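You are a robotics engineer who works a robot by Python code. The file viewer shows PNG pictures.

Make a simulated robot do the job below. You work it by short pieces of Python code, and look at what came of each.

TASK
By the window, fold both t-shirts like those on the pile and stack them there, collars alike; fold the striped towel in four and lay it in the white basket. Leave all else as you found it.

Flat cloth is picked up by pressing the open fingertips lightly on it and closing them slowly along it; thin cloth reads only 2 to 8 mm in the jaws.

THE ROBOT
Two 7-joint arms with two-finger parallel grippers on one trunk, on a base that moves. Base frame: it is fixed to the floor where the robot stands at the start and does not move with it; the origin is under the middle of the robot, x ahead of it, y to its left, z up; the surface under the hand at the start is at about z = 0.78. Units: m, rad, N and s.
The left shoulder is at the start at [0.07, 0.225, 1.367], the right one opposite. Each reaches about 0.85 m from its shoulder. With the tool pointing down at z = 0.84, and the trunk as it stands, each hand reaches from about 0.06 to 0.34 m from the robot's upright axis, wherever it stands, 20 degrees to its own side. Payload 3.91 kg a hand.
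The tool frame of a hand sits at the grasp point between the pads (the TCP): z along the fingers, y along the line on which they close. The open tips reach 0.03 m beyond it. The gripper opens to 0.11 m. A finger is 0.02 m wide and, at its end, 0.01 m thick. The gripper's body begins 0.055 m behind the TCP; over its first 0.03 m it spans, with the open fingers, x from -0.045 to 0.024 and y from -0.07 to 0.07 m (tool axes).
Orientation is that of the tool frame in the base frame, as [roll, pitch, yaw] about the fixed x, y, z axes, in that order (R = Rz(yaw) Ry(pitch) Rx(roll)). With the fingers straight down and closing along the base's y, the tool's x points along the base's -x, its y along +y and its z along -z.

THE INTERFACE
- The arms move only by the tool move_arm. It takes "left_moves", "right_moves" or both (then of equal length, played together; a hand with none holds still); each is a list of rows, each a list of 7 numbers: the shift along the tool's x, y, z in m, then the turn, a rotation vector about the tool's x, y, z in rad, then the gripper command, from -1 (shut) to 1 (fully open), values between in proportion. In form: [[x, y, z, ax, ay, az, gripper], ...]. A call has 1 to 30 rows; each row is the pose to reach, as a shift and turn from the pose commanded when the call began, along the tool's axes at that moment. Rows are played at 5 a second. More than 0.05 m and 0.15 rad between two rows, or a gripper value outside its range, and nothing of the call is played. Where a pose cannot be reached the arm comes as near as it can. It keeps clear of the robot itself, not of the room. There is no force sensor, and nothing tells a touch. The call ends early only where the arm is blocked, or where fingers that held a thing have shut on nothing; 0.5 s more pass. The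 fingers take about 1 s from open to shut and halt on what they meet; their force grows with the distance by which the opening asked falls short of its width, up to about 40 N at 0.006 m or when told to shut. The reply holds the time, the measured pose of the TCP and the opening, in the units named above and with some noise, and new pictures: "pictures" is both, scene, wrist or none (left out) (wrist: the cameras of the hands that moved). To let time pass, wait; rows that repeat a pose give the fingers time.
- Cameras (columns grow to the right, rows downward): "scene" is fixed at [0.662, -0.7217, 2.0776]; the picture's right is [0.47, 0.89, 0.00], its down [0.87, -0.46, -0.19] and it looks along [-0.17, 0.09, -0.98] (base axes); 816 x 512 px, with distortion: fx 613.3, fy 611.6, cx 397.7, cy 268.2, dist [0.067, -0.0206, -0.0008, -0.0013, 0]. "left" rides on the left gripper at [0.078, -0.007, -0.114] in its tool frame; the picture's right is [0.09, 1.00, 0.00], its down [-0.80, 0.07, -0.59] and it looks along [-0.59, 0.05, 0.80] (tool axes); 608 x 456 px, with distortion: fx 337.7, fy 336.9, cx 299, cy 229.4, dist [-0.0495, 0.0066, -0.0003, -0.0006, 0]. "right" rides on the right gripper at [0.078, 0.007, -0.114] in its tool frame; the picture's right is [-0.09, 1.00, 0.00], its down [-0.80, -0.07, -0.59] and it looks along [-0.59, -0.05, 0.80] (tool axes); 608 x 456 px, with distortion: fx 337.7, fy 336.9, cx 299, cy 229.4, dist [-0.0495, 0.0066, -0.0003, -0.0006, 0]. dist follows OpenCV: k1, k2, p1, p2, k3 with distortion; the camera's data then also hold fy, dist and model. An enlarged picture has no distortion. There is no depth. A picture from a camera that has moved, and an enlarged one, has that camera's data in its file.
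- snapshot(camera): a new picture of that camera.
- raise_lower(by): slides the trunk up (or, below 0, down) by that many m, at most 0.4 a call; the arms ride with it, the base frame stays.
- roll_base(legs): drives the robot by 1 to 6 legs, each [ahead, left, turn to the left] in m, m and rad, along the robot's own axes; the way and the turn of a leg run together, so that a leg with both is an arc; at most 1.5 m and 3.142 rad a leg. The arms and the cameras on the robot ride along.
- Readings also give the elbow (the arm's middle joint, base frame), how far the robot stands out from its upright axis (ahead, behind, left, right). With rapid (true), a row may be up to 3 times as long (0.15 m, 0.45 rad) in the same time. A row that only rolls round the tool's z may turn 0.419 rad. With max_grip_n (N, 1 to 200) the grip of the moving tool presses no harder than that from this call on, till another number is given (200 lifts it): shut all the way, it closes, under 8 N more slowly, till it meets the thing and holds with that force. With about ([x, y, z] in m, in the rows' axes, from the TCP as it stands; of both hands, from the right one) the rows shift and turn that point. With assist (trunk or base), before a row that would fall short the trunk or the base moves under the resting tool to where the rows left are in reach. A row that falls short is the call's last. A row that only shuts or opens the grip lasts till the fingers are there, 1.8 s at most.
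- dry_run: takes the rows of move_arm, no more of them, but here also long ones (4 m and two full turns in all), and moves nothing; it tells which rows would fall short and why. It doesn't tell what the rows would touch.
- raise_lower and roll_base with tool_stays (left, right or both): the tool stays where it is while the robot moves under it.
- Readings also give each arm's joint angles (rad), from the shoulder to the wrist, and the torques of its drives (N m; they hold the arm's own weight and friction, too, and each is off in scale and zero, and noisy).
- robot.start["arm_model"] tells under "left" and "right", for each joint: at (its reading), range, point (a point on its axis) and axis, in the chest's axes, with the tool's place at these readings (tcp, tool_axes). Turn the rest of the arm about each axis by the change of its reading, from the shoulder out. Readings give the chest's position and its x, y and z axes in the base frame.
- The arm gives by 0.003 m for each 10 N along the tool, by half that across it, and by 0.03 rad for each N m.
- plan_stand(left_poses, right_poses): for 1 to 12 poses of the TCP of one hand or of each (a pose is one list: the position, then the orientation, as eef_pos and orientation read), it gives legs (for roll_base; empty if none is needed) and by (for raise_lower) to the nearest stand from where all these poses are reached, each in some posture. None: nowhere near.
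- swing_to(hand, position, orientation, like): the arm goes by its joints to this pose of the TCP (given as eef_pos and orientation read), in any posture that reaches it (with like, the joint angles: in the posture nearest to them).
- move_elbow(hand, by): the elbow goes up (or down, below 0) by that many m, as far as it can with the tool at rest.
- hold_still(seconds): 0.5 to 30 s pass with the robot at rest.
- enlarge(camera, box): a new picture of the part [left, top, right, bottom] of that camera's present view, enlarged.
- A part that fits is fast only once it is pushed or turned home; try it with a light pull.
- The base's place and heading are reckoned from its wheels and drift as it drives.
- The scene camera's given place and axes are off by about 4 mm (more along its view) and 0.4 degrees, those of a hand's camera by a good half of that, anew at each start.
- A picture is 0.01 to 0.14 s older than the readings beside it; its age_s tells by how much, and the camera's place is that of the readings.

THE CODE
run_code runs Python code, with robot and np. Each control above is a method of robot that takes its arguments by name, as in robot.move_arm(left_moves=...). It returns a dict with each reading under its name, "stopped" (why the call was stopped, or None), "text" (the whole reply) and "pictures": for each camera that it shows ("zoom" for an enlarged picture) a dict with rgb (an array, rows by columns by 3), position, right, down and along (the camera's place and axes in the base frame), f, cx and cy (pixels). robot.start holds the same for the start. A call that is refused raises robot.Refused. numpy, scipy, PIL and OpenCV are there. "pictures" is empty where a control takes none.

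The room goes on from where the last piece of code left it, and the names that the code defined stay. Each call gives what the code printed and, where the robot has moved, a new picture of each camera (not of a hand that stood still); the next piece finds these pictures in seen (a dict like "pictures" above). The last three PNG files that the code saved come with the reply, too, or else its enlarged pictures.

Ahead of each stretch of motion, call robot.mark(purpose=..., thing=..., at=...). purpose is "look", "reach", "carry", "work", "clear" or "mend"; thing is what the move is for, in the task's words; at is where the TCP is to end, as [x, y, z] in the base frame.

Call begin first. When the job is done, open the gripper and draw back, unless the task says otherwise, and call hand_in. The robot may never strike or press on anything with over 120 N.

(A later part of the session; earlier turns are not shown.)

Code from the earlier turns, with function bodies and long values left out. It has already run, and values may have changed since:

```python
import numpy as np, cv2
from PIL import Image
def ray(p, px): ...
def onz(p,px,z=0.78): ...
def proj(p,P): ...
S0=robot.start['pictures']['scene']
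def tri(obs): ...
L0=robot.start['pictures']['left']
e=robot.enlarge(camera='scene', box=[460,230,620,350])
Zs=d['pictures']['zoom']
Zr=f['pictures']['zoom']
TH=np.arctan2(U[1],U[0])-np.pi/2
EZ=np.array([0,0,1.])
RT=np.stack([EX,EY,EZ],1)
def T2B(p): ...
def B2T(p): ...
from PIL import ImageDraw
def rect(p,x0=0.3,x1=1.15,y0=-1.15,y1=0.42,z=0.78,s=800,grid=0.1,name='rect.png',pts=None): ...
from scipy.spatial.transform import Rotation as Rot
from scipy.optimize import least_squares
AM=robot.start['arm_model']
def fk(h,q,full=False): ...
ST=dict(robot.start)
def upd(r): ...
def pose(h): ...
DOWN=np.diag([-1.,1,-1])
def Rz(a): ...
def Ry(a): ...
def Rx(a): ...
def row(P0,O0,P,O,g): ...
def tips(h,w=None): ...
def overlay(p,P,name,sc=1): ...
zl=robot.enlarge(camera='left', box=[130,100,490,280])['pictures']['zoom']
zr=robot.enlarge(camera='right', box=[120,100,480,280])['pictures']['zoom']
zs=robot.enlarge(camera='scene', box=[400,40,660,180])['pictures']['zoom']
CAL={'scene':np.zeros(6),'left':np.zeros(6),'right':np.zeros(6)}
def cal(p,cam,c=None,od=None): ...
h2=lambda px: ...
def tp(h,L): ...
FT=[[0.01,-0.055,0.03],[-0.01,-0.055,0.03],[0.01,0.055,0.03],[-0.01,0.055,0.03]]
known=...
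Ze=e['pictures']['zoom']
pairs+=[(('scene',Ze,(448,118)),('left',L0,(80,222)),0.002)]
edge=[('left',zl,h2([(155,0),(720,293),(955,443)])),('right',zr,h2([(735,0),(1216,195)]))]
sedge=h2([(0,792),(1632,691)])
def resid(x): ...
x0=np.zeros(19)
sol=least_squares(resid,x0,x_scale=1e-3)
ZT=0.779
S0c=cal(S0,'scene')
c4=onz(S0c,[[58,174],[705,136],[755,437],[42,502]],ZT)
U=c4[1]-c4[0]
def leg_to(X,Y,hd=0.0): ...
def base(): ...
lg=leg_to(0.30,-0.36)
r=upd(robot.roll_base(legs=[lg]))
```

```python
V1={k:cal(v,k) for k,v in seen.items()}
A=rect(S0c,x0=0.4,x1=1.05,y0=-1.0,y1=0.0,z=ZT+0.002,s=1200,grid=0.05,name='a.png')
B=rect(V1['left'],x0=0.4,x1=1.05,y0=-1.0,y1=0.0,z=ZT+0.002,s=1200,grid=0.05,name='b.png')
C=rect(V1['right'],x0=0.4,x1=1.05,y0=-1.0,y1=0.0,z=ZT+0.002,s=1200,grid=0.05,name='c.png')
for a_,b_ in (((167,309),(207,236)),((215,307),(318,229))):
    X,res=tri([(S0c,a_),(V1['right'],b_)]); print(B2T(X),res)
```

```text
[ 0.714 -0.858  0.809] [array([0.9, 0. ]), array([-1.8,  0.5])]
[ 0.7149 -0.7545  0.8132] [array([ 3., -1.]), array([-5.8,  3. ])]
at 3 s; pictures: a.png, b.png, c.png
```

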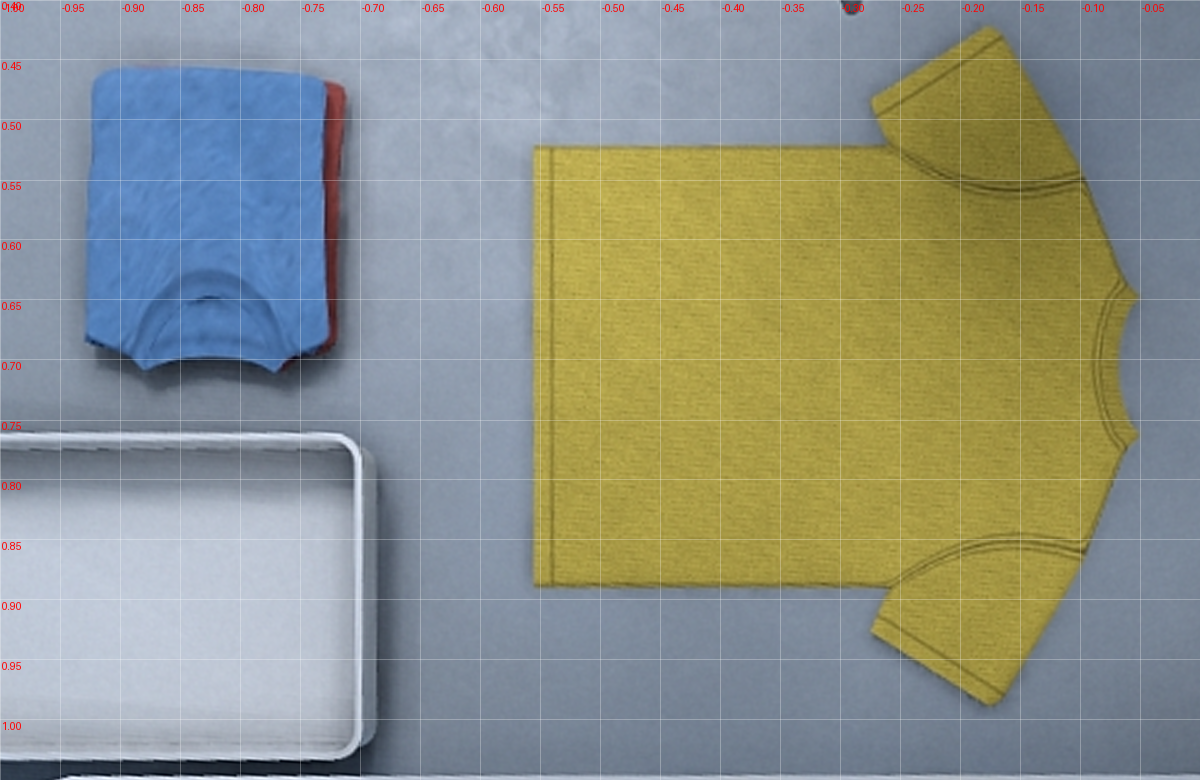

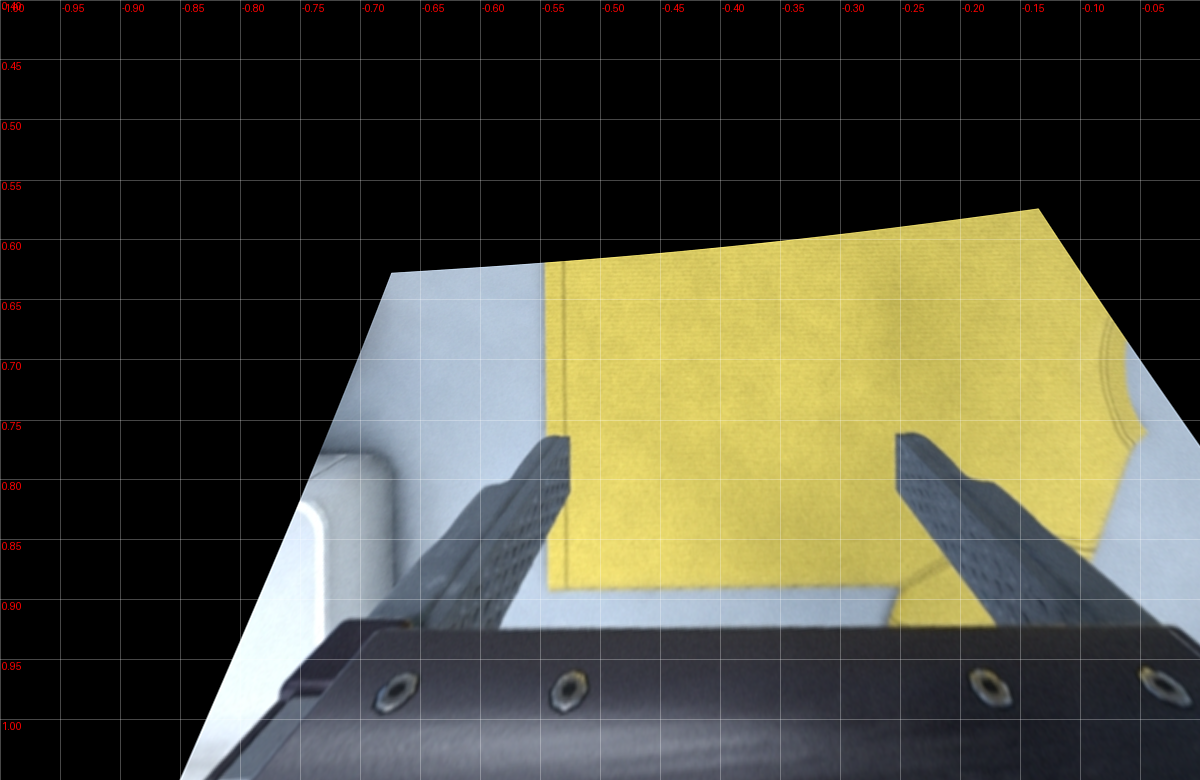

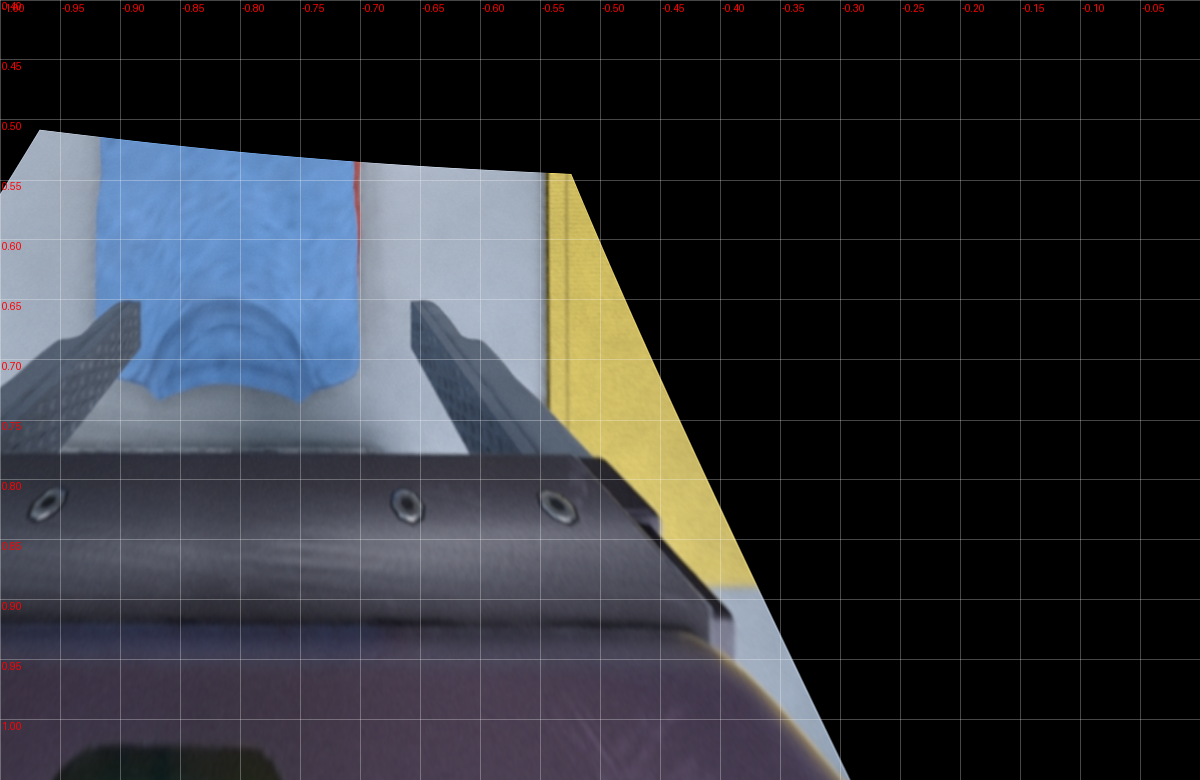

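```python
from scipy.spatial.transform import Slerp
from scipy.interpolate import CubicSpline, PchipInterpolator
OD=np.array([-0.001,0.009,0.0])   # scene -> odometry correction in table axes (dX,dY,dtheta about table point (0.7,-0.35))
def sc(p):
    q=cal(p,'scene'); Rr=Rot.from_euler('z',OD[2]).as_matrix(); c=T2B([0.7,-0.35,0])
    q['position']=Rr@(q['position']-c)+c+T2B([OD[0],OD[1],0])
    for k in ('right','down','along'): q[k]=Rr@q[k]
    return q
def ori(yaw=0,px=0,py=0):
    # table axes: yaw about z; px>0: fingers point toward +X; py>0: fingers point toward +Y
    return Ry(-px)@Rx(py)@Rz(yaw)@DOWN
CMD={}
def meas(h):
    P,O=pose(h); O=RT.T@O; return B2T(P)+0.03*O[:,2],O
def sync(hs=('left','right')):
    for h in hs:
        t,O=meas(h); CMD[h]=[t,O,CMD[h][2] if h in CMD else 0.11]
sync()
def torows(h,path):
    t0,O0,_=CMD[h]; P0=t0-0.03*O0[:,2]
    return [[float(v) for v in row(P0,O0,np.array(t)-0.03*O[:,2],O,float(np.clip(w/0.055-1,-1,1)))] for t,O,w in path]
def steps(h,path):
    t0,O0,_=CMD[h]; S=[(t0,O0)]+[(np.array(t),O) for t,O,w in path]
    d=[np.linalg.norm((b[0]-0.03*b[1][:,2])-(a[0]-0.03*a[1][:,2])) for a,b in zip(S,S[1:])]
    an=[Rot.from_matrix(a[1].T@b[1]).magnitude() for a,b in zip(S,S[1:])]
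    return max(d),max(an)
def spline(h,wps,n,ease=True,start=None):
    # wps: list of (u in 0..1, tip, O, w); smooth path of n rows
    s=CMD[h] if start is None else start
    us=np.array([0]+[w[0] for w in wps]); Ps=np.array([s[0]]+[w[1] for w in wps],float)
    sl=Slerp(us,Rot.from_matrix([s[1]]+[w[2] for w in wps])); ws=[s[2]]+[w[3] for w in wps]
    f=PchipInterpolator(us,Ps); k=np.arange(1,n+1)/n
    if ease: k=0.6*k+0.4*(0.5-0.5*np.cos(np.pi*k))
    k=np.clip(k,0,1)
    return [(f(u),sl(u).as_matrix(),float(np.interp(u,us,ws))) for u in k]
def show():
    for h in ('left','right'):
        t,O=meas(h); print(h,'tip',t.round(4),'err mm',((t-CMD[h][0])*1000).round(1),'rot',Rot.from_matrix(O@CMD[h][1].T).as_rotvec().round(3),'w',ST[h+'_grip_width'],'q',ST[h+'_joint angles'],'tq',ST[h+'_joint torques'],'elb',B2T(ST[h+'_elbow']).round(2))
def dry(L=None,R=None):
    kw={}
    for h,p in (('left',L),('right',R)):
        if p is not None:
            print(h,len(p),'max step',np.round(steps(h,p),3))
            if len(p)>30: p=[p[i] for i in np.linspace(0,len(p)-1,30).round().astype(int)]
            kw[h+'_moves']=torows(h,p)
    r=robot.dry_run(**kw); print(r['text']); return 'short' not in r['text'] or 'would fall short' not in r['text']
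def go(L=None,R=None,pictures='none',quiet=False,**kw):
    n=len(L if L is not None else R); nch=int(np.ceil(n/30)); idx=np.linspace(0,n,nch+1).round().astype(int)
    for i0,i1 in zip(idx,idx[1:]):
        a={}
        for h,p in (('left',L),('right',R)):
            if p is not None: a[h+'_moves']=torows(h,p[i0:i1])
        r=upd(robot.move_arm(pictures=pictures,**a,**kw))
        for h,p in (('left',L),('right',R)):
            if p is not None: CMD[h]=[np.array(p[i1-1][0],float),p[i1-1][1],p[i1-1][2]]
        extra=[l for l in r['text'].split('\n') if not l.startswith(('time_s','left_','right_','trunk travel','robot x','stands out','chest '))]
        if extra: print(extra)
        if r['stopped'] or any('short' in l for l in extra):
            print('STOPPED',r['stopped']); show(); sync([h for h,p in (('left',L),('right',R)) if p is not None]); raise RuntimeError('stopped')
    if not quiet: show()
    return r
def mark(p,thing,tip): robot.mark(purpose=p,thing=thing,at=[float(v) for v in T2B(np.array(tip)+[0,0,0.03])])
W=0.04
pl=np.array([0.425+W/2,-0.169,ZT+0.035]); pr=np.array([0.525+W/2,-0.531,ZT+0.035])
L=spline('left',[(0.7,[0.47,-0.19,0.89],ori(-68),0.055),(1,pl,ori(-90),W)],14)
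R=spline('right',[(0.7,[0.55,-0.56,0.87],ori(68),0.055),(1,pr,ori(90),W)],14)
if dry(L,R):
    mark('reach','yellow t-shirt',pl); go(L,R)
```

```text
left 14 max step [0.04  0.149]
right 14 max step [0.027 0.148]
left hand would fall short: row 1, 2, 3, 4, 5, 6, 7, 8, 9, 10, 11, 12, 13, 14 (row 1: joint 6 at its end (1 is at the shoulder); short by 0.019 m and 0.052 rad; another posture of the arm reaches the last pose; with assist the robot looks for a place from which the rows are in reach)
at 3 s; pictures: scene
```

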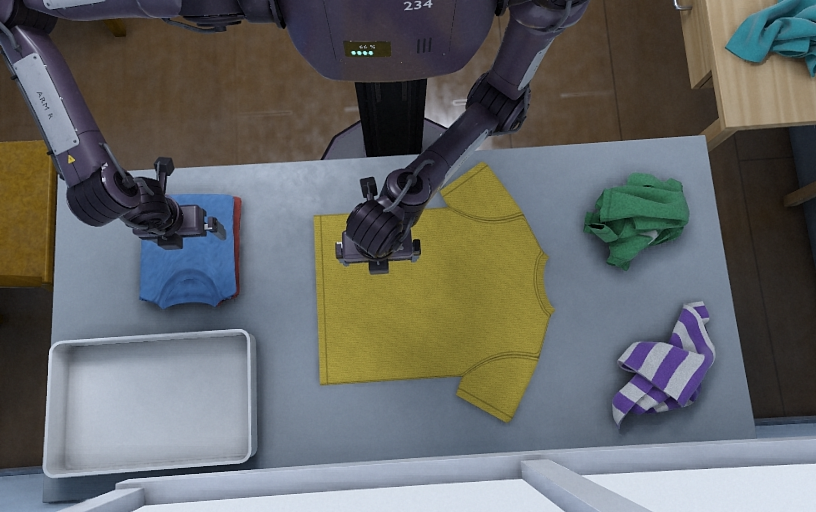

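```python
def chest(b=None):
    b=base() if b is None else b
    return np.array([b[0]+0.003,b[1]-0.003,b[3]]),Rz(b[2])
def ik(h,tip,O,q0,b=None,wq=0.002,qref=None):
    c,Rc=chest(b); Pt=Rc.T@(np.array(tip)-0.03*O[:,2]-c); Ot=Rc.T@O
    lo,hi=np.array(AM[h]['range']).T; qref=q0 if qref is None else qref
    def f(q):
        P,R_=fk(h,q); return np.r_[P-Pt,0.3*Rot.from_matrix(R_@Ot.T).as_rotvec(),wq*(q-qref)]
    s=least_squares(f,np.clip(q0,lo+1e-3,hi-1e-3),bounds=(lo,hi),max_nfev=60)
    el=c+Rc@fk(h,s.x,True)[2][3]
    return s.x,np.linalg.norm(s.fun[:6]),el,np.min(np.minimum(s.x-lo,hi-s.x))
def family(h,tip,O,b=None,n=25):
    rng=np.random.default_rng(0); lo,hi=np.array(AM[h]['range']).T; out=[]
    for i in range(n):
        q,e_,el,m=ik(h,tip,O,rng.uniform(lo,hi)*0.7,b)
        if e_<0.001: out.append((q,el,m))
    out.sort(key=lambda o:o[0][1])
    for q,el,m in out[::max(1,len(out)//7)]: print('  ',q.round(2),el.round(2),round(m,2))
print(base())
print('near sleeve');family('left',pl,ori(-90))
print('end');family('left',[0.76,-0.169,0.79],ori(-90,px=-30))
for lab,wps in (('down first',[(0.35,[0.62,-0.33,0.88],ori(-30),0.08),(0.75,[0.48,-0.2,0.84],ori(-70),0.055),(1,pl,ori(-90),W)]),
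                ('tilt',[(0.35,[0.63,-0.33,0.90],ori(-30,px=15),0.08),(0.75,[0.49,-0.2,0.85],ori(-70,px=8),0.055),(1,pl,ori(-90),W)])):
    print(lab); dry(L=spline('left',wps,15))
```

```text
[ 0.2989 -0.3563  0.021   1.3668]
near sleeve
   [-1.    0.01 -0.22  2.17  0.46 -1.15 -1.87] [ 0.13 -0.13  1.19] 0.15
   [-0.98  0.26 -0.25  2.18  0.17 -1.18 -1.38] [ 0.14 -0.06  1.19] 0.18
   [-0.93  0.46 -0.27  2.18 -0.11 -1.19 -0.95] [ 0.16 -0.    1.19] 0.23
   [ 1.23  0.68 -2.57  2.17 -0.52 -0.81  1.16] [0.59 0.05 1.27] 0.0
   [-0.37  0.99 -0.79  2.16 -0.66 -1.07  0.18] [0.32 0.11 1.2 ] 0.35
   [-0.29  1.02 -0.88  2.16 -0.67 -1.05  0.24] [0.33 0.12 1.2 ] 0.35
   [-0.2   1.04 -0.97  2.16 -0.68 -1.04  0.3 ] [0.35 0.12 1.2 ] 0.35
   [ 0.22  1.09 -1.41  2.16 -0.68 -0.99  0.52] [0.41 0.13 1.21] 0.35
   [ 2.97  2.09  2.14  2.16 -0.68 -1.04  0.31] [0.35 0.12 1.2 ] 0.0
end
   [ 0.9  -0.15  0.11  0.03  0.92 -1.4  -2.35] [ 0.61 -0.18  1.2 ] 0.0
   [ 0.9  -0.15  0.11  0.03  0.92 -1.4  -2.34] [ 0.61 -0.18  1.2 ] 0.0
   [ 0.9  -0.15  0.11  0.03  0.92 -1.4  -2.34] [ 0.61 -0.18  1.2 ] 0.0
   [ 0.53 -0.05 -0.01  0.7  -0.07 -1.76 -1.45] [ 0.54 -0.15  1.12] 0.25
   [ 0.91  0.04 -0.13  0.03 -0.92 -1.4  -0.68] [ 0.62 -0.12  1.2 ] 0.0
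   [ 0.85  0.04 -0.08  0.13 -0.93 -1.47 -0.67] [ 0.61 -0.12  1.18] 0.1
down first
left 15 max step [0.046 0.143]
every row is in reach
tilt
left 15 max step [0.045 0.145]
every row is in reach
at 3 s; pictures: scene
```

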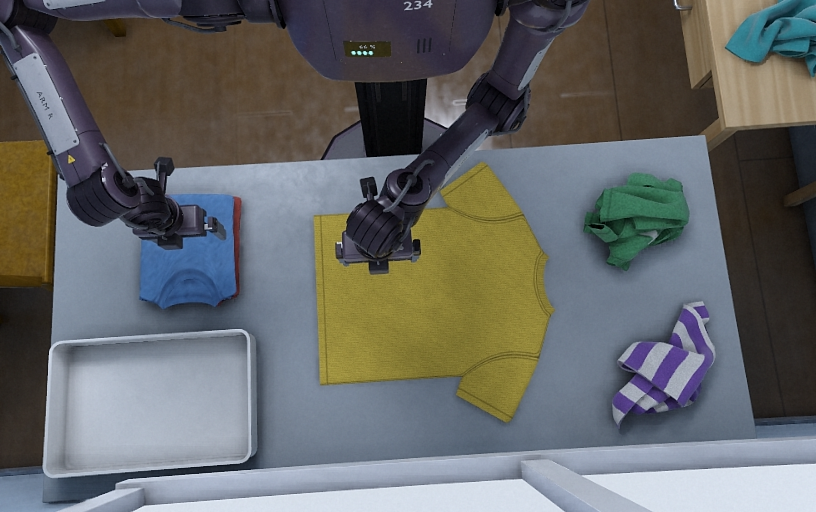

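```python
L=spline('left',[(0.35,[0.62,-0.33,0.88],ori(-30),0.08),(0.75,[0.48,-0.2,0.84],ori(-70),0.055),(1,pl,ori(-90),W)],15)
R=spline('right',[(0.7,[0.55,-0.56,0.87],ori(68),0.055),(1,pr,ori(90),W)],15)
if dry(L,R):
    mark('reach','yellow t-shirt',pl); go(L,R)
```

```text
left 15 max step [0.046 0.143]
right 15 max step [0.025 0.138]
every row is in reach
["left joints allow a turn about the tool's z of: [4.014, -3.491]", "right joints allow a turn about the tool's z of: [5.411, -4.189]"]
left tip [ 0.4432 -0.1672  0.8144] err mm [-1.8  1.8  0.4] rot [-0.002  0.002  0.003] w 0.04 q [-0.623, 0.873, -0.534, 2.176, -0.564, -1.107, -0.093] tq [-1.18, 3.84, 2.02, 5.93, 0.05, -0.09, -0.13] elb [0.26 0.09 1.19]
right tip [ 0.5427 -0.5287  0.8155] err mm [-2.3  2.3  1.5] rot [-0.     0.002  0.004] w 0.039 q [0.325, 0.897, -1.183, 1.99, -1.126, -0.88, 0.721] tq [8.07, 3.46, 2.51, 6.45, -0.02, -0.06, -0.02] elb [ 0.44 -0.8   1.18]
at 8 s; pictures: scene, right, left
```

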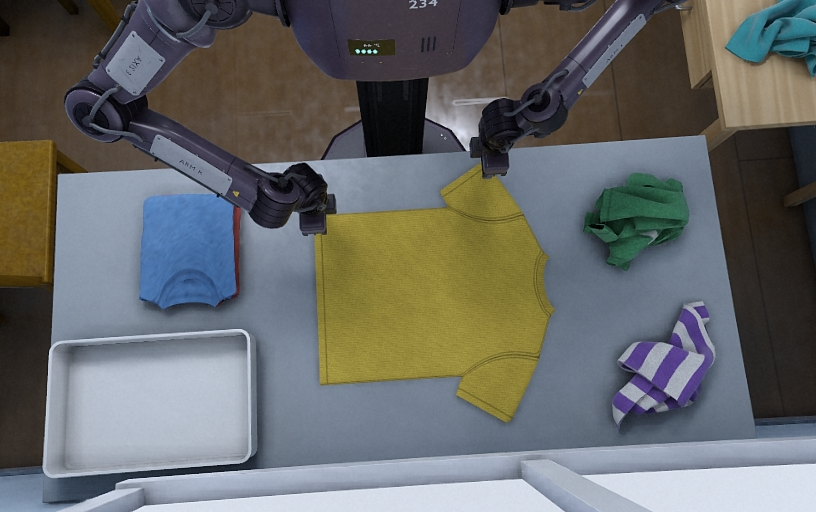

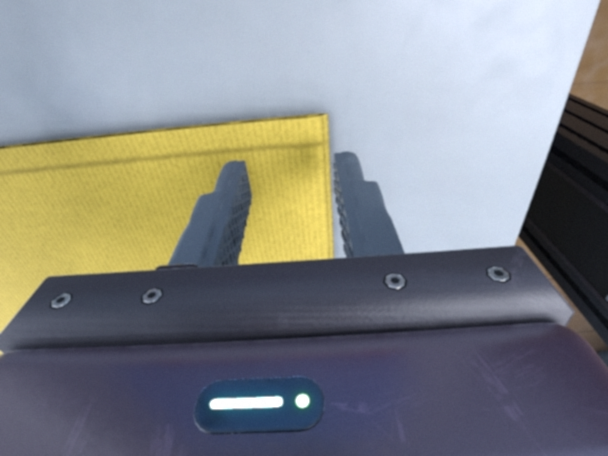

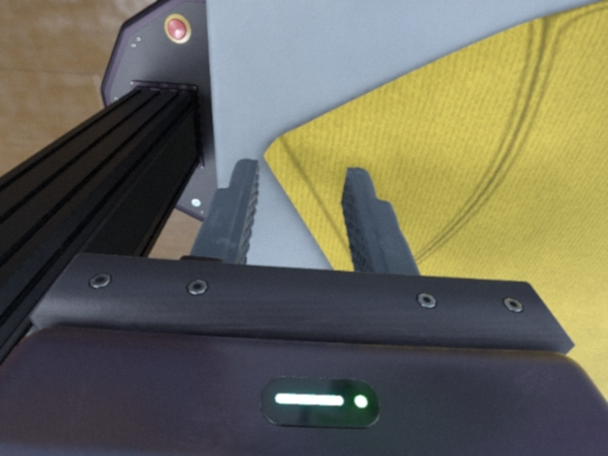

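```python
V2={k:cal(v,k) for k,v in seen.items()}
def tz(p,px,z): return B2T(onz(p,px,z))
print('hem',tz(V2['right'],[(327,114),(333,255),(0,148)],ZT+0.003))
print('sleeve',tz(V2['left'],[(264,154),(276,138),(546,15),(333,268)],ZT+0.003))
print('table edge',tz(V2['left'],[(205,0),(216,180)],ZT),tz(V2['right'],[(599,0),(516,243)],ZT))
print('scene',tz(sc(Zs),[(334,91),(351,99),(509,314)],ZT+0.003),tz(sc(S0),[(314.5,215.5)],ZT+0.003))
for o in ([(sc(Zs),(334,91)),(V2['left'],(264,154))],[(sc(Zs),(509,314)),(V2['left'],(546,15))],[(sc(S0),(314.5,215.5)),(V2['right'],(327,114))]):
    X,res=tri(o); print(B2T(X),res)
sync(); print(CMD['left'][0],CMD['right'][0])
```

```text
hem [[ 0.5221 -0.545   0.782 ]
 [ 0.5215 -0.448   0.782 ]
 [ 0.7051 -0.5439  0.782 ]]
sleeve [[ 0.4228 -0.1695  0.782 ]
 [ 0.4289 -0.1596  0.782 ]
 [ 0.546  -0.089   0.782 ]
 [ 0.4742 -0.2513  0.782 ]]
table edge [[ 0.394  -0.0998  0.779 ]
 [ 0.3949 -0.1901  0.779 ]] [[ 0.3955 -0.5876  0.779 ]
 [ 0.3933 -0.4442  0.779 ]]
scene [[ 0.4215 -0.1654  0.782 ]
 [ 0.4264 -0.1569  0.782 ]
 [ 0.548  -0.086   0.782 ]] [[ 0.5224 -0.5433  0.782 ]]
[ 0.4235 -0.1665  0.7882] [array([-0.2, -0.4]), array([ 0.4, -0.2])]
[ 0.5474 -0.0874  0.7808] [array([-3.3, -0.4]), array([ 2.9, -3.9])]
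[ 0.5217 -0.5438  0.7787] [array([-0. ,  0.1]), array([0.4, 0.2])]
[ 0.4432 -0.1672  0.8144] [ 0.5427 -0.5287  0.8155]
at 8 s; pictures: none, as the robot has not moved
```

```python
def jac(h):
    q=np.array(ST[h+'_joint angles']); P,O,pts,axs=fk(h,q,True); t=P+0.03*O[:,2]
    return np.cross(axs,t-pts)
def fz(h,t0):
    J=jac(h); dt=np.array(ST[h+'_joint torques'])-t0
    F=np.linalg.lstsq(J,-dt,rcond=None)[0]; return F
pl=np.array([0.4265+W/2,-0.170,0]); pr=np.array([0.525+W/2,-0.531,0])
Z=lambda p,z: np.array([p[0],p[1],z])
OL,OR=ori(-90),ori(90)
mark('reach','yellow t-shirt',Z(pl,ZT))
go([(Z(pl,z),OL,W) for z in (0.80,0.79,0.786)],[(Z(pr,z),OR,W) for z in (0.80,0.79,0.786)])
T0={h:np.array(ST[h+'_joint torques']) for h in CMD}
for z in (0.781,0.778):
    go([(Z(pl,z),OL,W)],[(Z(pr,z),OR,W)])
    print(z,[fz(h,T0[h]).round(1) for h in CMD])
    if max(fz(h,T0[h])[2] for h in CMD)>8: break
```

```text
["left joints allow a turn about the tool's z of: [4.014, -3.142]", "right joints allow a turn about the tool's z of: [5.236, -4.189]"]
left tip [ 0.4467 -0.1701  0.7859] err mm [ 0.2 -0.1 -0.1] rot [-0.002  0.002  0.003] w 0.04 q [-0.55, 0.848, -0.63, 2.075, -0.456, -1.073, -0.171] tq [-0.53, 4.01, 1.68, 5.71, 0.05, 0.02, -0.17] elb [0.27 0.09 1.18]
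right tip [ 0.5454 -0.5317  0.7857] err mm [ 0.4 -0.7 -0.3] rot [-0.002 -0.006 -0.003] w 0.039 q [0.304, 0.883, -1.22, 1.901, -0.967, -0.874, 0.585] tq [8.13, 3.49, 2.8, 6.58, 0.07, -0.01, -0.02] elb [ 0.44 -0.8   1.17]
["left joints allow a turn about the tool's z of: [4.014, -3.142]", "right joints allow a turn about the tool's z of: [5.061, -4.189]"]
left tip [ 0.4466 -0.1702  0.7827] err mm [ 0.1 -0.2  1.7] rot [-0.003 -0.     0.003] w 0.04 q [-0.541, 0.848, -0.642, 2.063, -0.44, -1.065, -0.182] tq [-1.42, 3.81, 1.0, 4.51, -0.14, 0.06, -0.19] elb [0.27 0.09 1.18]
right tip [ 0.5456 -0.5316  0.7821] err mm [ 0.6 -0.6  1.1] rot [-0.002 -0.007 -0.005] w 0.0387 q [0.3, 0.881, -1.225, 1.888, -0.946, -0.874, 0.567] tq [6.9, 3.24, 2.17, 5.02, 0.12, 0.09, -0.09] elb [ 0.44 -0.8   1.17]
0.781 [array([0.9, 0.6, 4.3]), array([-0.5, -0.9,  7.6])]
["left joints allow a turn about the tool's z of: [4.014, -3.142]", "right joints allow a turn about the tool's z of: [5.061, -4.189]"]
left tip [ 0.4468 -0.1703  0.7823] err mm [ 0.3 -0.3  4.3] rot [-0.004 -0.004  0.003] w 0.04 q [-0.538, 0.848, -0.648, 2.059, -0.435, -1.065, -0.185] tq [-1.52, 2.3, 0.87, 2.33, -0.34, 0.32, -0.17] elb [0.28 0.09 1.18]
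right tip [ 0.5457 -0.5317  0.7816] err mm [ 0.7 -0.7  3.6] rot [-0.004 -0.013 -0.003] w 0.0387 q [0.3, 0.88, -1.227, 1.887, -0.939, -0.876, 0.56] tq [6.05, 2.52, 1.53, 2.82, 0.36, 0.24, -0.09] elb [ 0.44 -0.8   1.17]
0.778 [array([-0.8,  3.7, 15.9]), array([-2.4, -2.8, 18.8])]
at 10 s; pictures: scene, right, left
```

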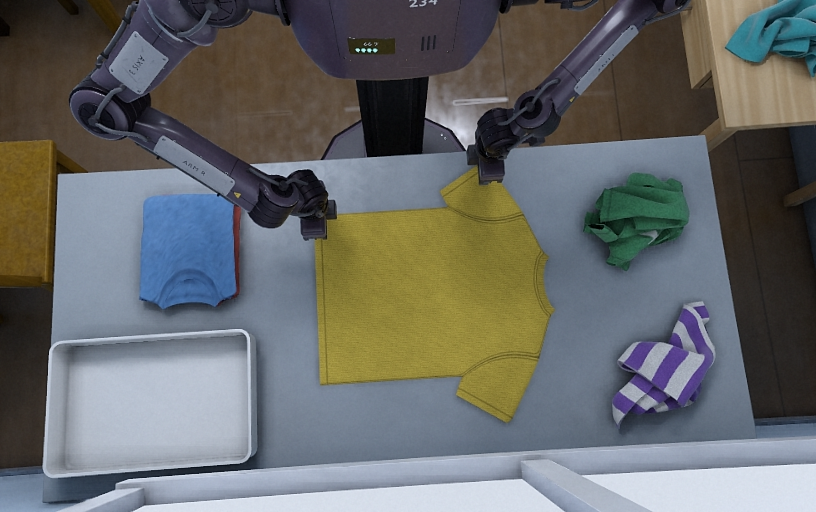

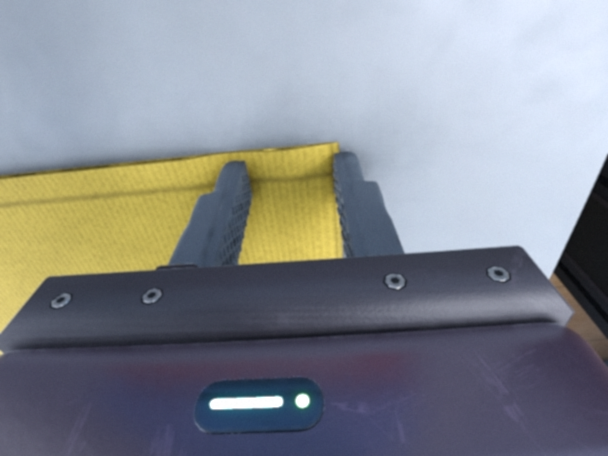

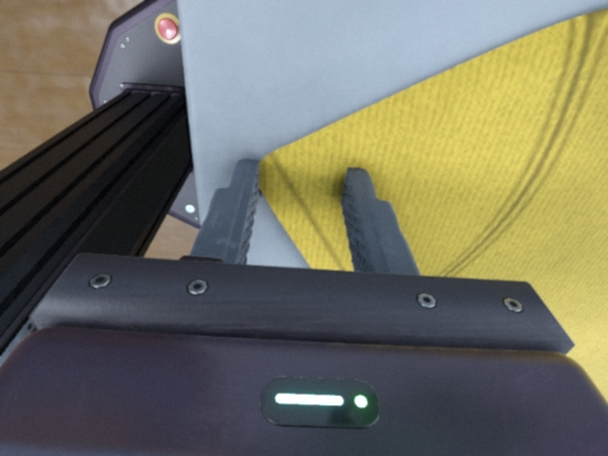

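```python
def pinch(p,O,w0,inw,z,frac=1.0,step=0.007,wend=0.005):
    # close slowly; inw: horizontal unit vector to the finger that should stay put
    n=int(np.ceil((w0-0.012)/step)); ws=list(np.linspace(w0,0.012,n+1)[1:])+[0,0,0]
    lag=[w0]+ws[:-1]; inw=np.array([inw[0],inw[1],0.])
    return [(Z(p,z)+inw*frac*(w0-max(l,wend))/2,O,w) for w,l in zip(ws,lag)]
_go=go
def go(L=None,R=None,pictures='none',quiet=False,**kw):
    n=len(L if L is not None else R); nch=int(np.ceil(n/30)); idx=np.linspace(0,n,nch+1).round().astype(int)
    for i0,i1 in zip(idx,idx[1:]):
        a={}
        for h,p in (('left',L),('right',R)):
            if p is not None: a[h+'_moves']=torows(h,p[i0:i1])
        r=upd(robot.move_arm(pictures=pictures,**a,**kw))
        for h,p in (('left',L),('right',R)):
            if p is not None: CMD[h]=[np.array(p[i1-1][0],float),p[i1-1][1],p[i1-1][2]]
        extra=[l for l in r['text'].split('\n') if not l.startswith(('time_s','left_','right_','trunk travel','robot x','stands out','chest ','left joints allow','right joints allow'))]
        if extra: print(extra)
        if r['stopped'] or any('short' in l for l in extra):
            print('STOPPED',r['stopped']); show(); sync([h for h,p in (('left',L),('right',R)) if p is not None]); raise RuntimeError('stopped')
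    if not quiet: show()
    return r
mark('reach','yellow t-shirt',Z(pl,ZT))
go(pinch(pl,OL,W,[1,0],0.7808),pinch(pr,OR,W,[1,0],0.7803))
```

```text
left tip [ 0.4636 -0.1715  0.7825] err mm [-0.4 -1.5  1.7] rot [-0.003 -0.002 -0.006] w 0.0043 q [-0.518, 0.798, -0.585, 2.04, -0.546, -1.079, -0.161] tq [0.14, 2.93, 2.62, 3.92, 0.18, -0.01, -0.11] elb [0.27 0.07 1.17]
right tip [ 0.5628 -0.5312  0.7821] err mm [ 0.3 -0.2  1.8] rot [-0.004 -0.007 -0.003] w 0.004 q [0.328, 0.852, -1.201, 1.85, -0.993, -0.855, 0.574] tq [9.17, 2.88, 2.83, 3.76, 0.11, -0.16, 0.02] elb [ 0.45 -0.79  1.17]
at 11 s; pictures: scene, right, left
```

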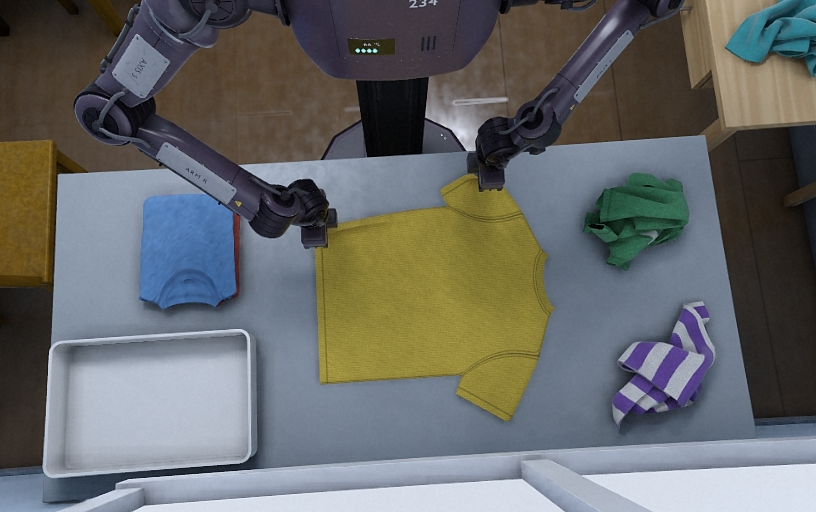

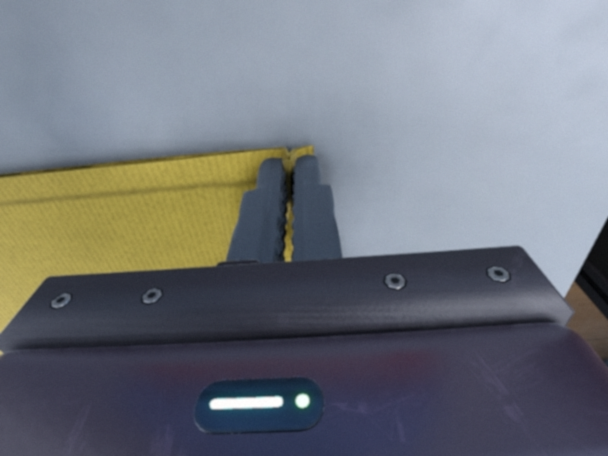

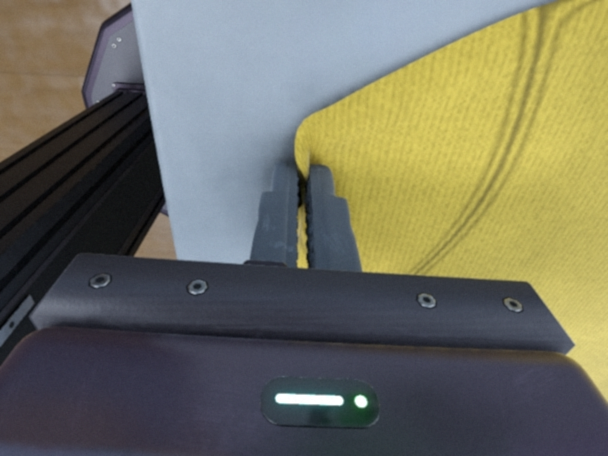

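```python
def arc(p0,p1,hgt,O0,O1,n,w=0,tw=(0.25,1.0)):
    p0=np.array(p0,float);p1=np.array(p1,float); sl=Slerp([0,1],Rot.from_matrix([O0,O1])); out=[]
    for i in range(1,n+1):
        u=i/n; u=0.7*u+0.3*(0.5-0.5*np.cos(np.pi*u))
        s=0.5-0.5*np.cos(np.pi*u); s=0.75*s+0.25*u
        p=p0+(p1-p0)*s+EZ*hgt*np.sin(np.pi*u)
        out.append((p,sl(np.clip((u-tw[0])/(tw[1]-tw[0]),0,1)).as_matrix(),w))
    return out
L=arc([0.464,-0.170,0.783],[0.742,-0.170,0.797],0.105,OL,ori(-90,px=-27),18)
R=arc([0.5625,-0.531,0.783],[0.643,-0.531,0.795],0.031,OR,ori(90,px=-27),18)
if dry(L,R):
    mark('work','yellow t-shirt',L[-1][0]); go(L,R)
```

```text
left 18 max step [0.027 0.041]
right 18 max step [0.009 0.041]
every row is in reach
left tip [ 0.7425 -0.1704  0.7975] err mm [ 0.5 -0.4  0.5] rot [ 0.005 -0.006 -0.002] w 0.0035 q [0.358, -0.056, 0.007, 0.993, -0.209, -1.817, -1.335] tq [13.61, -1.99, 0.4, 6.35, -0.21, -0.57, -0.1] elb [ 0.49 -0.15  1.09]
right tip [ 0.644  -0.5322  0.7946] err mm [ 1.  -1.2 -0.4] rot [ 0.002 -0.004 -0.003] w 0.0035 q [0.878, 0.476, -1.492, 1.131, -1.457, -0.169, 0.642] tq [17.84, 1.31, 3.66, 2.97, -0.8, 0.18, -0.01] elb [ 0.58 -0.7   1.19]
at 16 s; pictures: scene, right, left
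```

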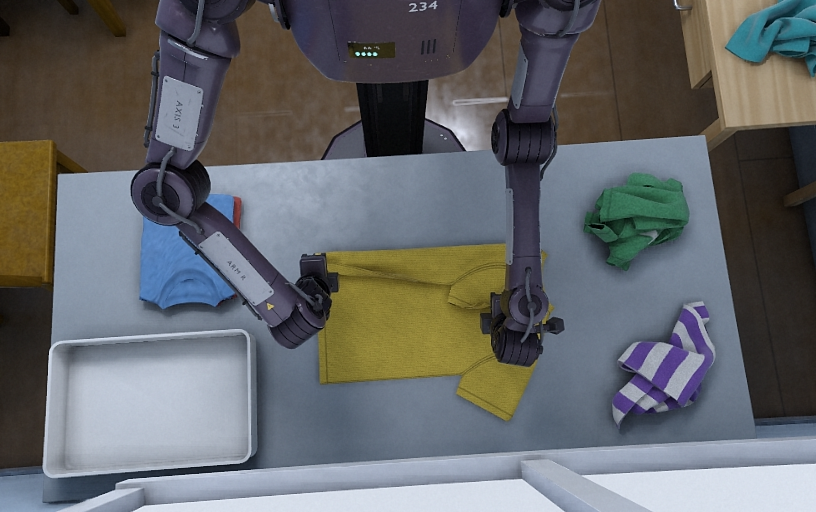

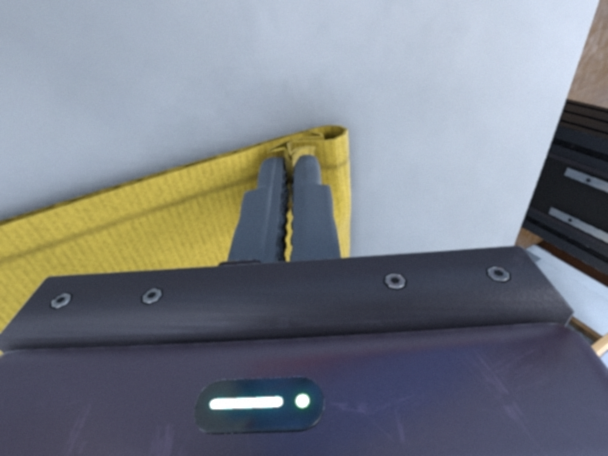

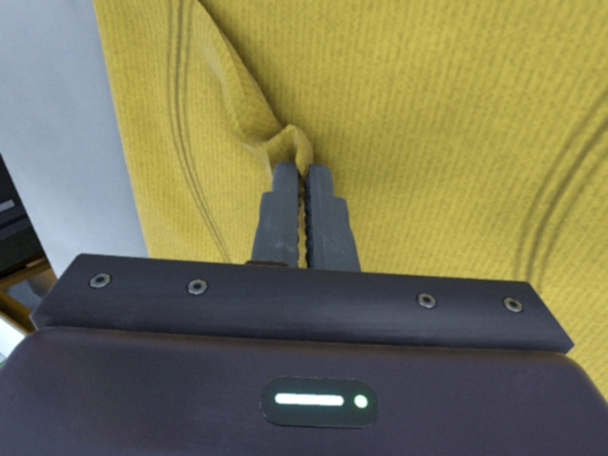

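```python
def zrect(x0,x1,y0,y1,z=None,s=1500,name='a.png',grid=0.05,pts=None):
    z=ZT+0.005 if z is None else z
    c=proj(sc(S0),T2B([[x0,y0,z],[x0,y1,z],[x1,y0,z],[x1,y1,z]]))
    box=[max(0,int(c[:,0].min())),max(0,int(c[:,1].min())),min(816,int(c[:,0].max())+1),min(512,int(c[:,1].max())+1)]
    p=sc(robot.enlarge(camera='scene',box=box)['pictures']['zoom'])
    rect(p,x0,x1,y0,y1,z=z,s=s,grid=grid,name=name,pts=pts); return p
p=zrect(0.52,1.02,-0.62,0.02,s=1800)
```

```text
at 17 s; pictures: a.png
```

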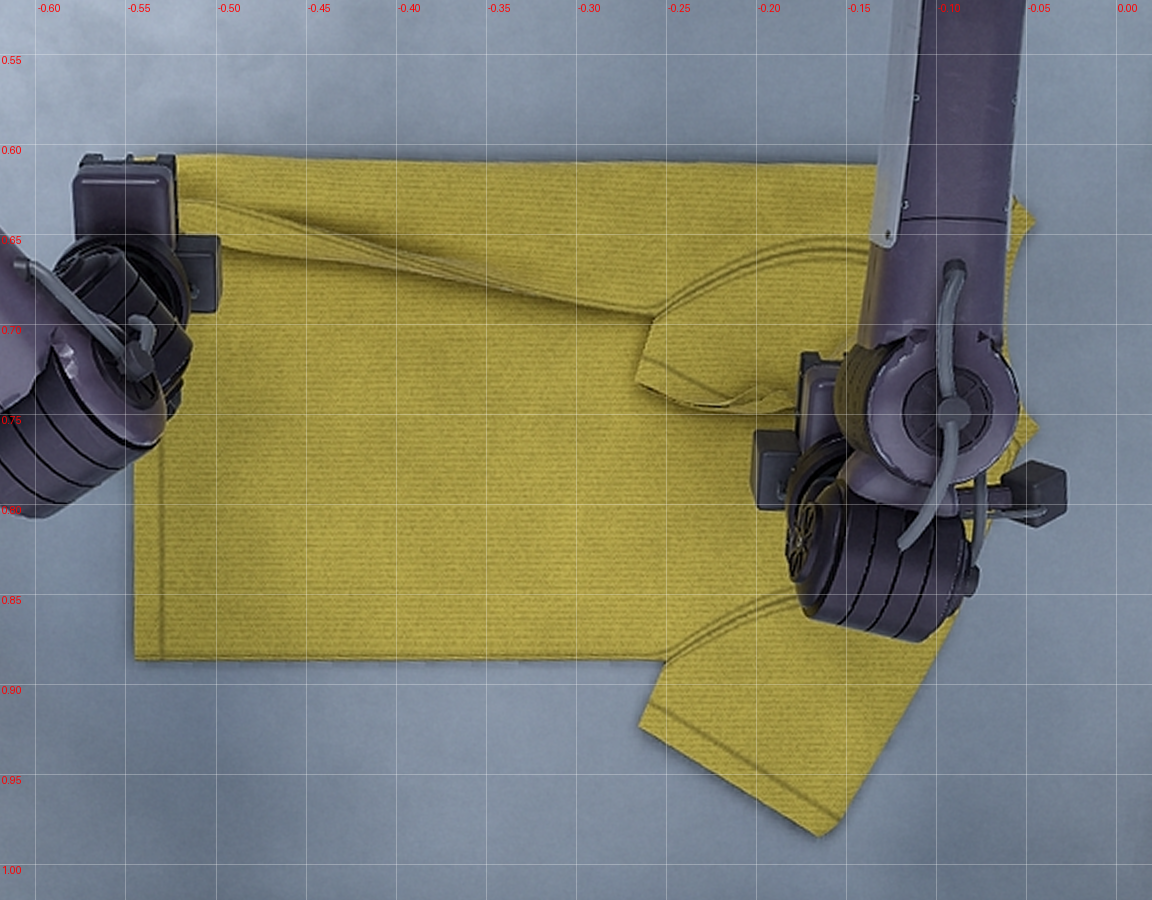

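```python
def release(p,d,yawO,tilt0,w=0.028,zs=0.0,sweep=0.055,up=0.05):
    # p: tip now; d: horizontal unit vector of the fold's travel
    d=np.array([d[0],d[1],0.]); p=np.array(p,float)
    O=lambda t: ori(yawO,px=-t*d[0],py=-t*d[1])
    k=tilt0
    return [(p+d*0.000+EZ*0.000,O(k*0.85),0.012),(p+d*0.003,O(k*0.65),0.02),(p+d*0.007+EZ*zs*0.5,O(k*0.45),w),(p+d*0.012+EZ*zs,O(k*0.3),w),
            (p+d*(0.012+sweep*0.3)+EZ*zs,O(k*0.15),w),(p+d*(0.012+sweep*0.62)+EZ*(zs+0.001),O(0),w),(p+d*(0.012+sweep)+EZ*(zs+0.006),O(0),w),
            (p+d*(0.03+sweep)+EZ*(zs+up*0.5),O(0),w+0.006),(p+d*(0.045+sweep)+EZ*(zs+up),O(0),0.04)]
L=release(CMD['left'][0],[1,0],-90,27,zs=-0.003);R=release(CMD['right'][0],[1,0],90,27,zs=-0.001)
if dry(L,R):
    mark('clear','yellow t-shirt',L[-1][0]); go(L,R)
    p=zrect(0.52,1.02,-0.62,0.02,s=1800)
```

```text
left 9 max step [0.029 0.094]
right 9 max step [0.029 0.094]
every row is in reach
left tip [ 0.8419 -0.1712  0.8447] err mm [-0.1 -1.2  0.7] rot [-0.    -0.002 -0.   ] w 0.0395 q [0.316, -0.014, -0.047, 1.251, -0.241, -1.562, -1.285] tq [14.07, -1.15, 0.45, 6.81, 0.07, 0.03, -0.11] elb [ 0.48 -0.14  1.09]
right tip [ 0.7437 -0.5322  0.8445] err mm [ 0.7 -1.2  0.5] rot [ 0.     0.    -0.003] w 0.0405 q [1.037, 0.672, -1.574, 1.511, -1.189, -0.393, 0.771] tq [18.23, 1.12, 4.47, 2.52, 0.07, -0.03, -0.07] elb [ 0.58 -0.75  1.24]
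at 19 s; pictures: scene, right, left, a.png
```

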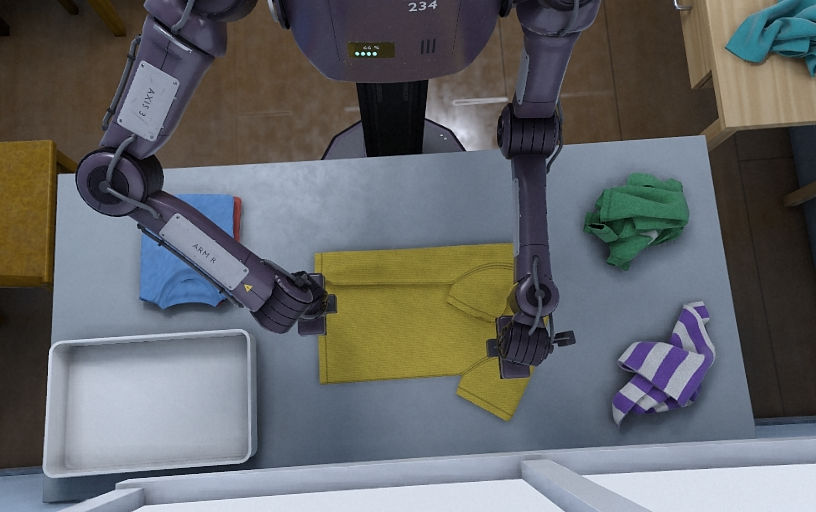

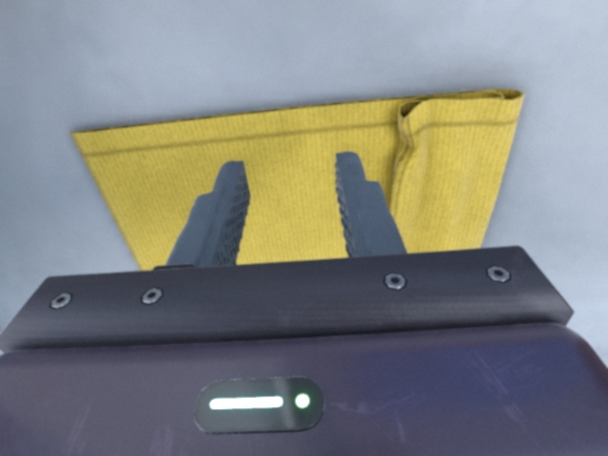

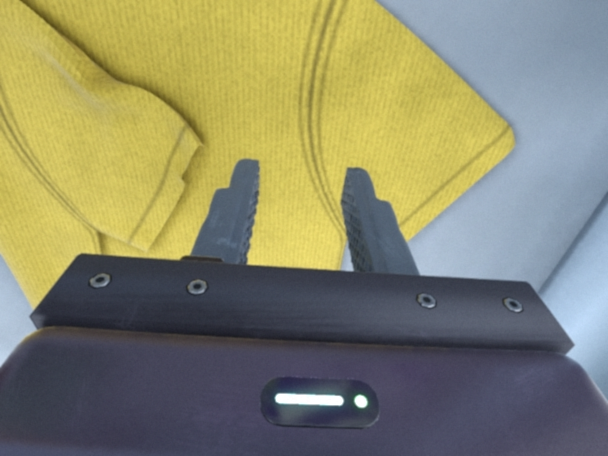

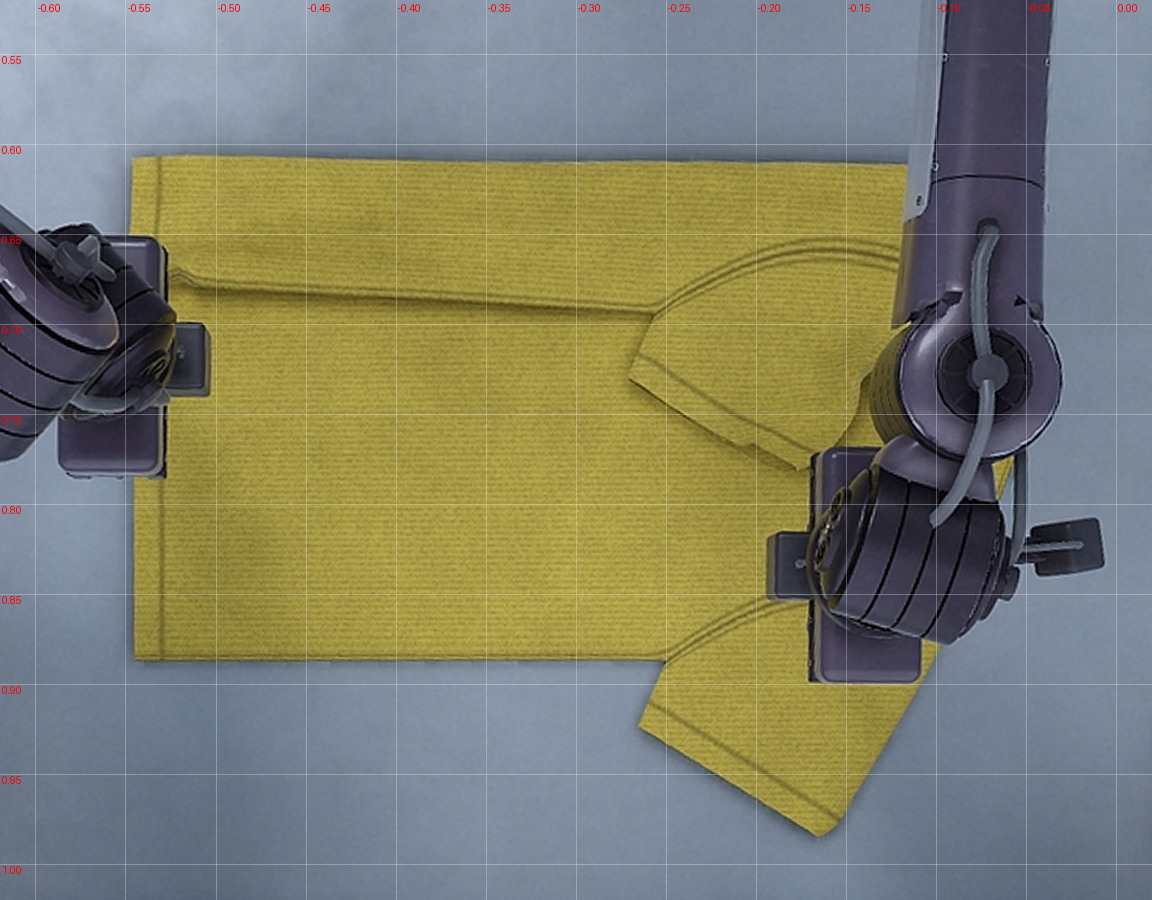

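```python
V3={k:cal(v,k) for k,v in seen.items()}
a=robot.enlarge(camera='left', box=[448,130,608,350])
b=robot.enlarge(camera='scene', box=[440,400,816,512])
c=robot.enlarge(camera='scene', box=[0,420,240,512])
print(tz(V3['left'],[(607,195),(548,282)],ZT))
print(tz(V3['left'],[(514,127),(515,148)],ZT+0.003), tz(V3['right'],[(72,132),(140,268)],ZT+0.003))
```

```text
[[ 1.0729 -0.1961  0.779 ]
 [ 1.0765 -0.2873  0.779 ]]
[[ 0.9751 -0.1536  0.782 ]
 [ 0.9823 -0.1671  0.782 ]] [[ 0.8814 -0.544   0.782 ]
 [ 0.8812 -0.4268  0.782 ]]
at 19 s; pictures: 040_zoom.png, 041_zoom.png, 042_zoom.png
```

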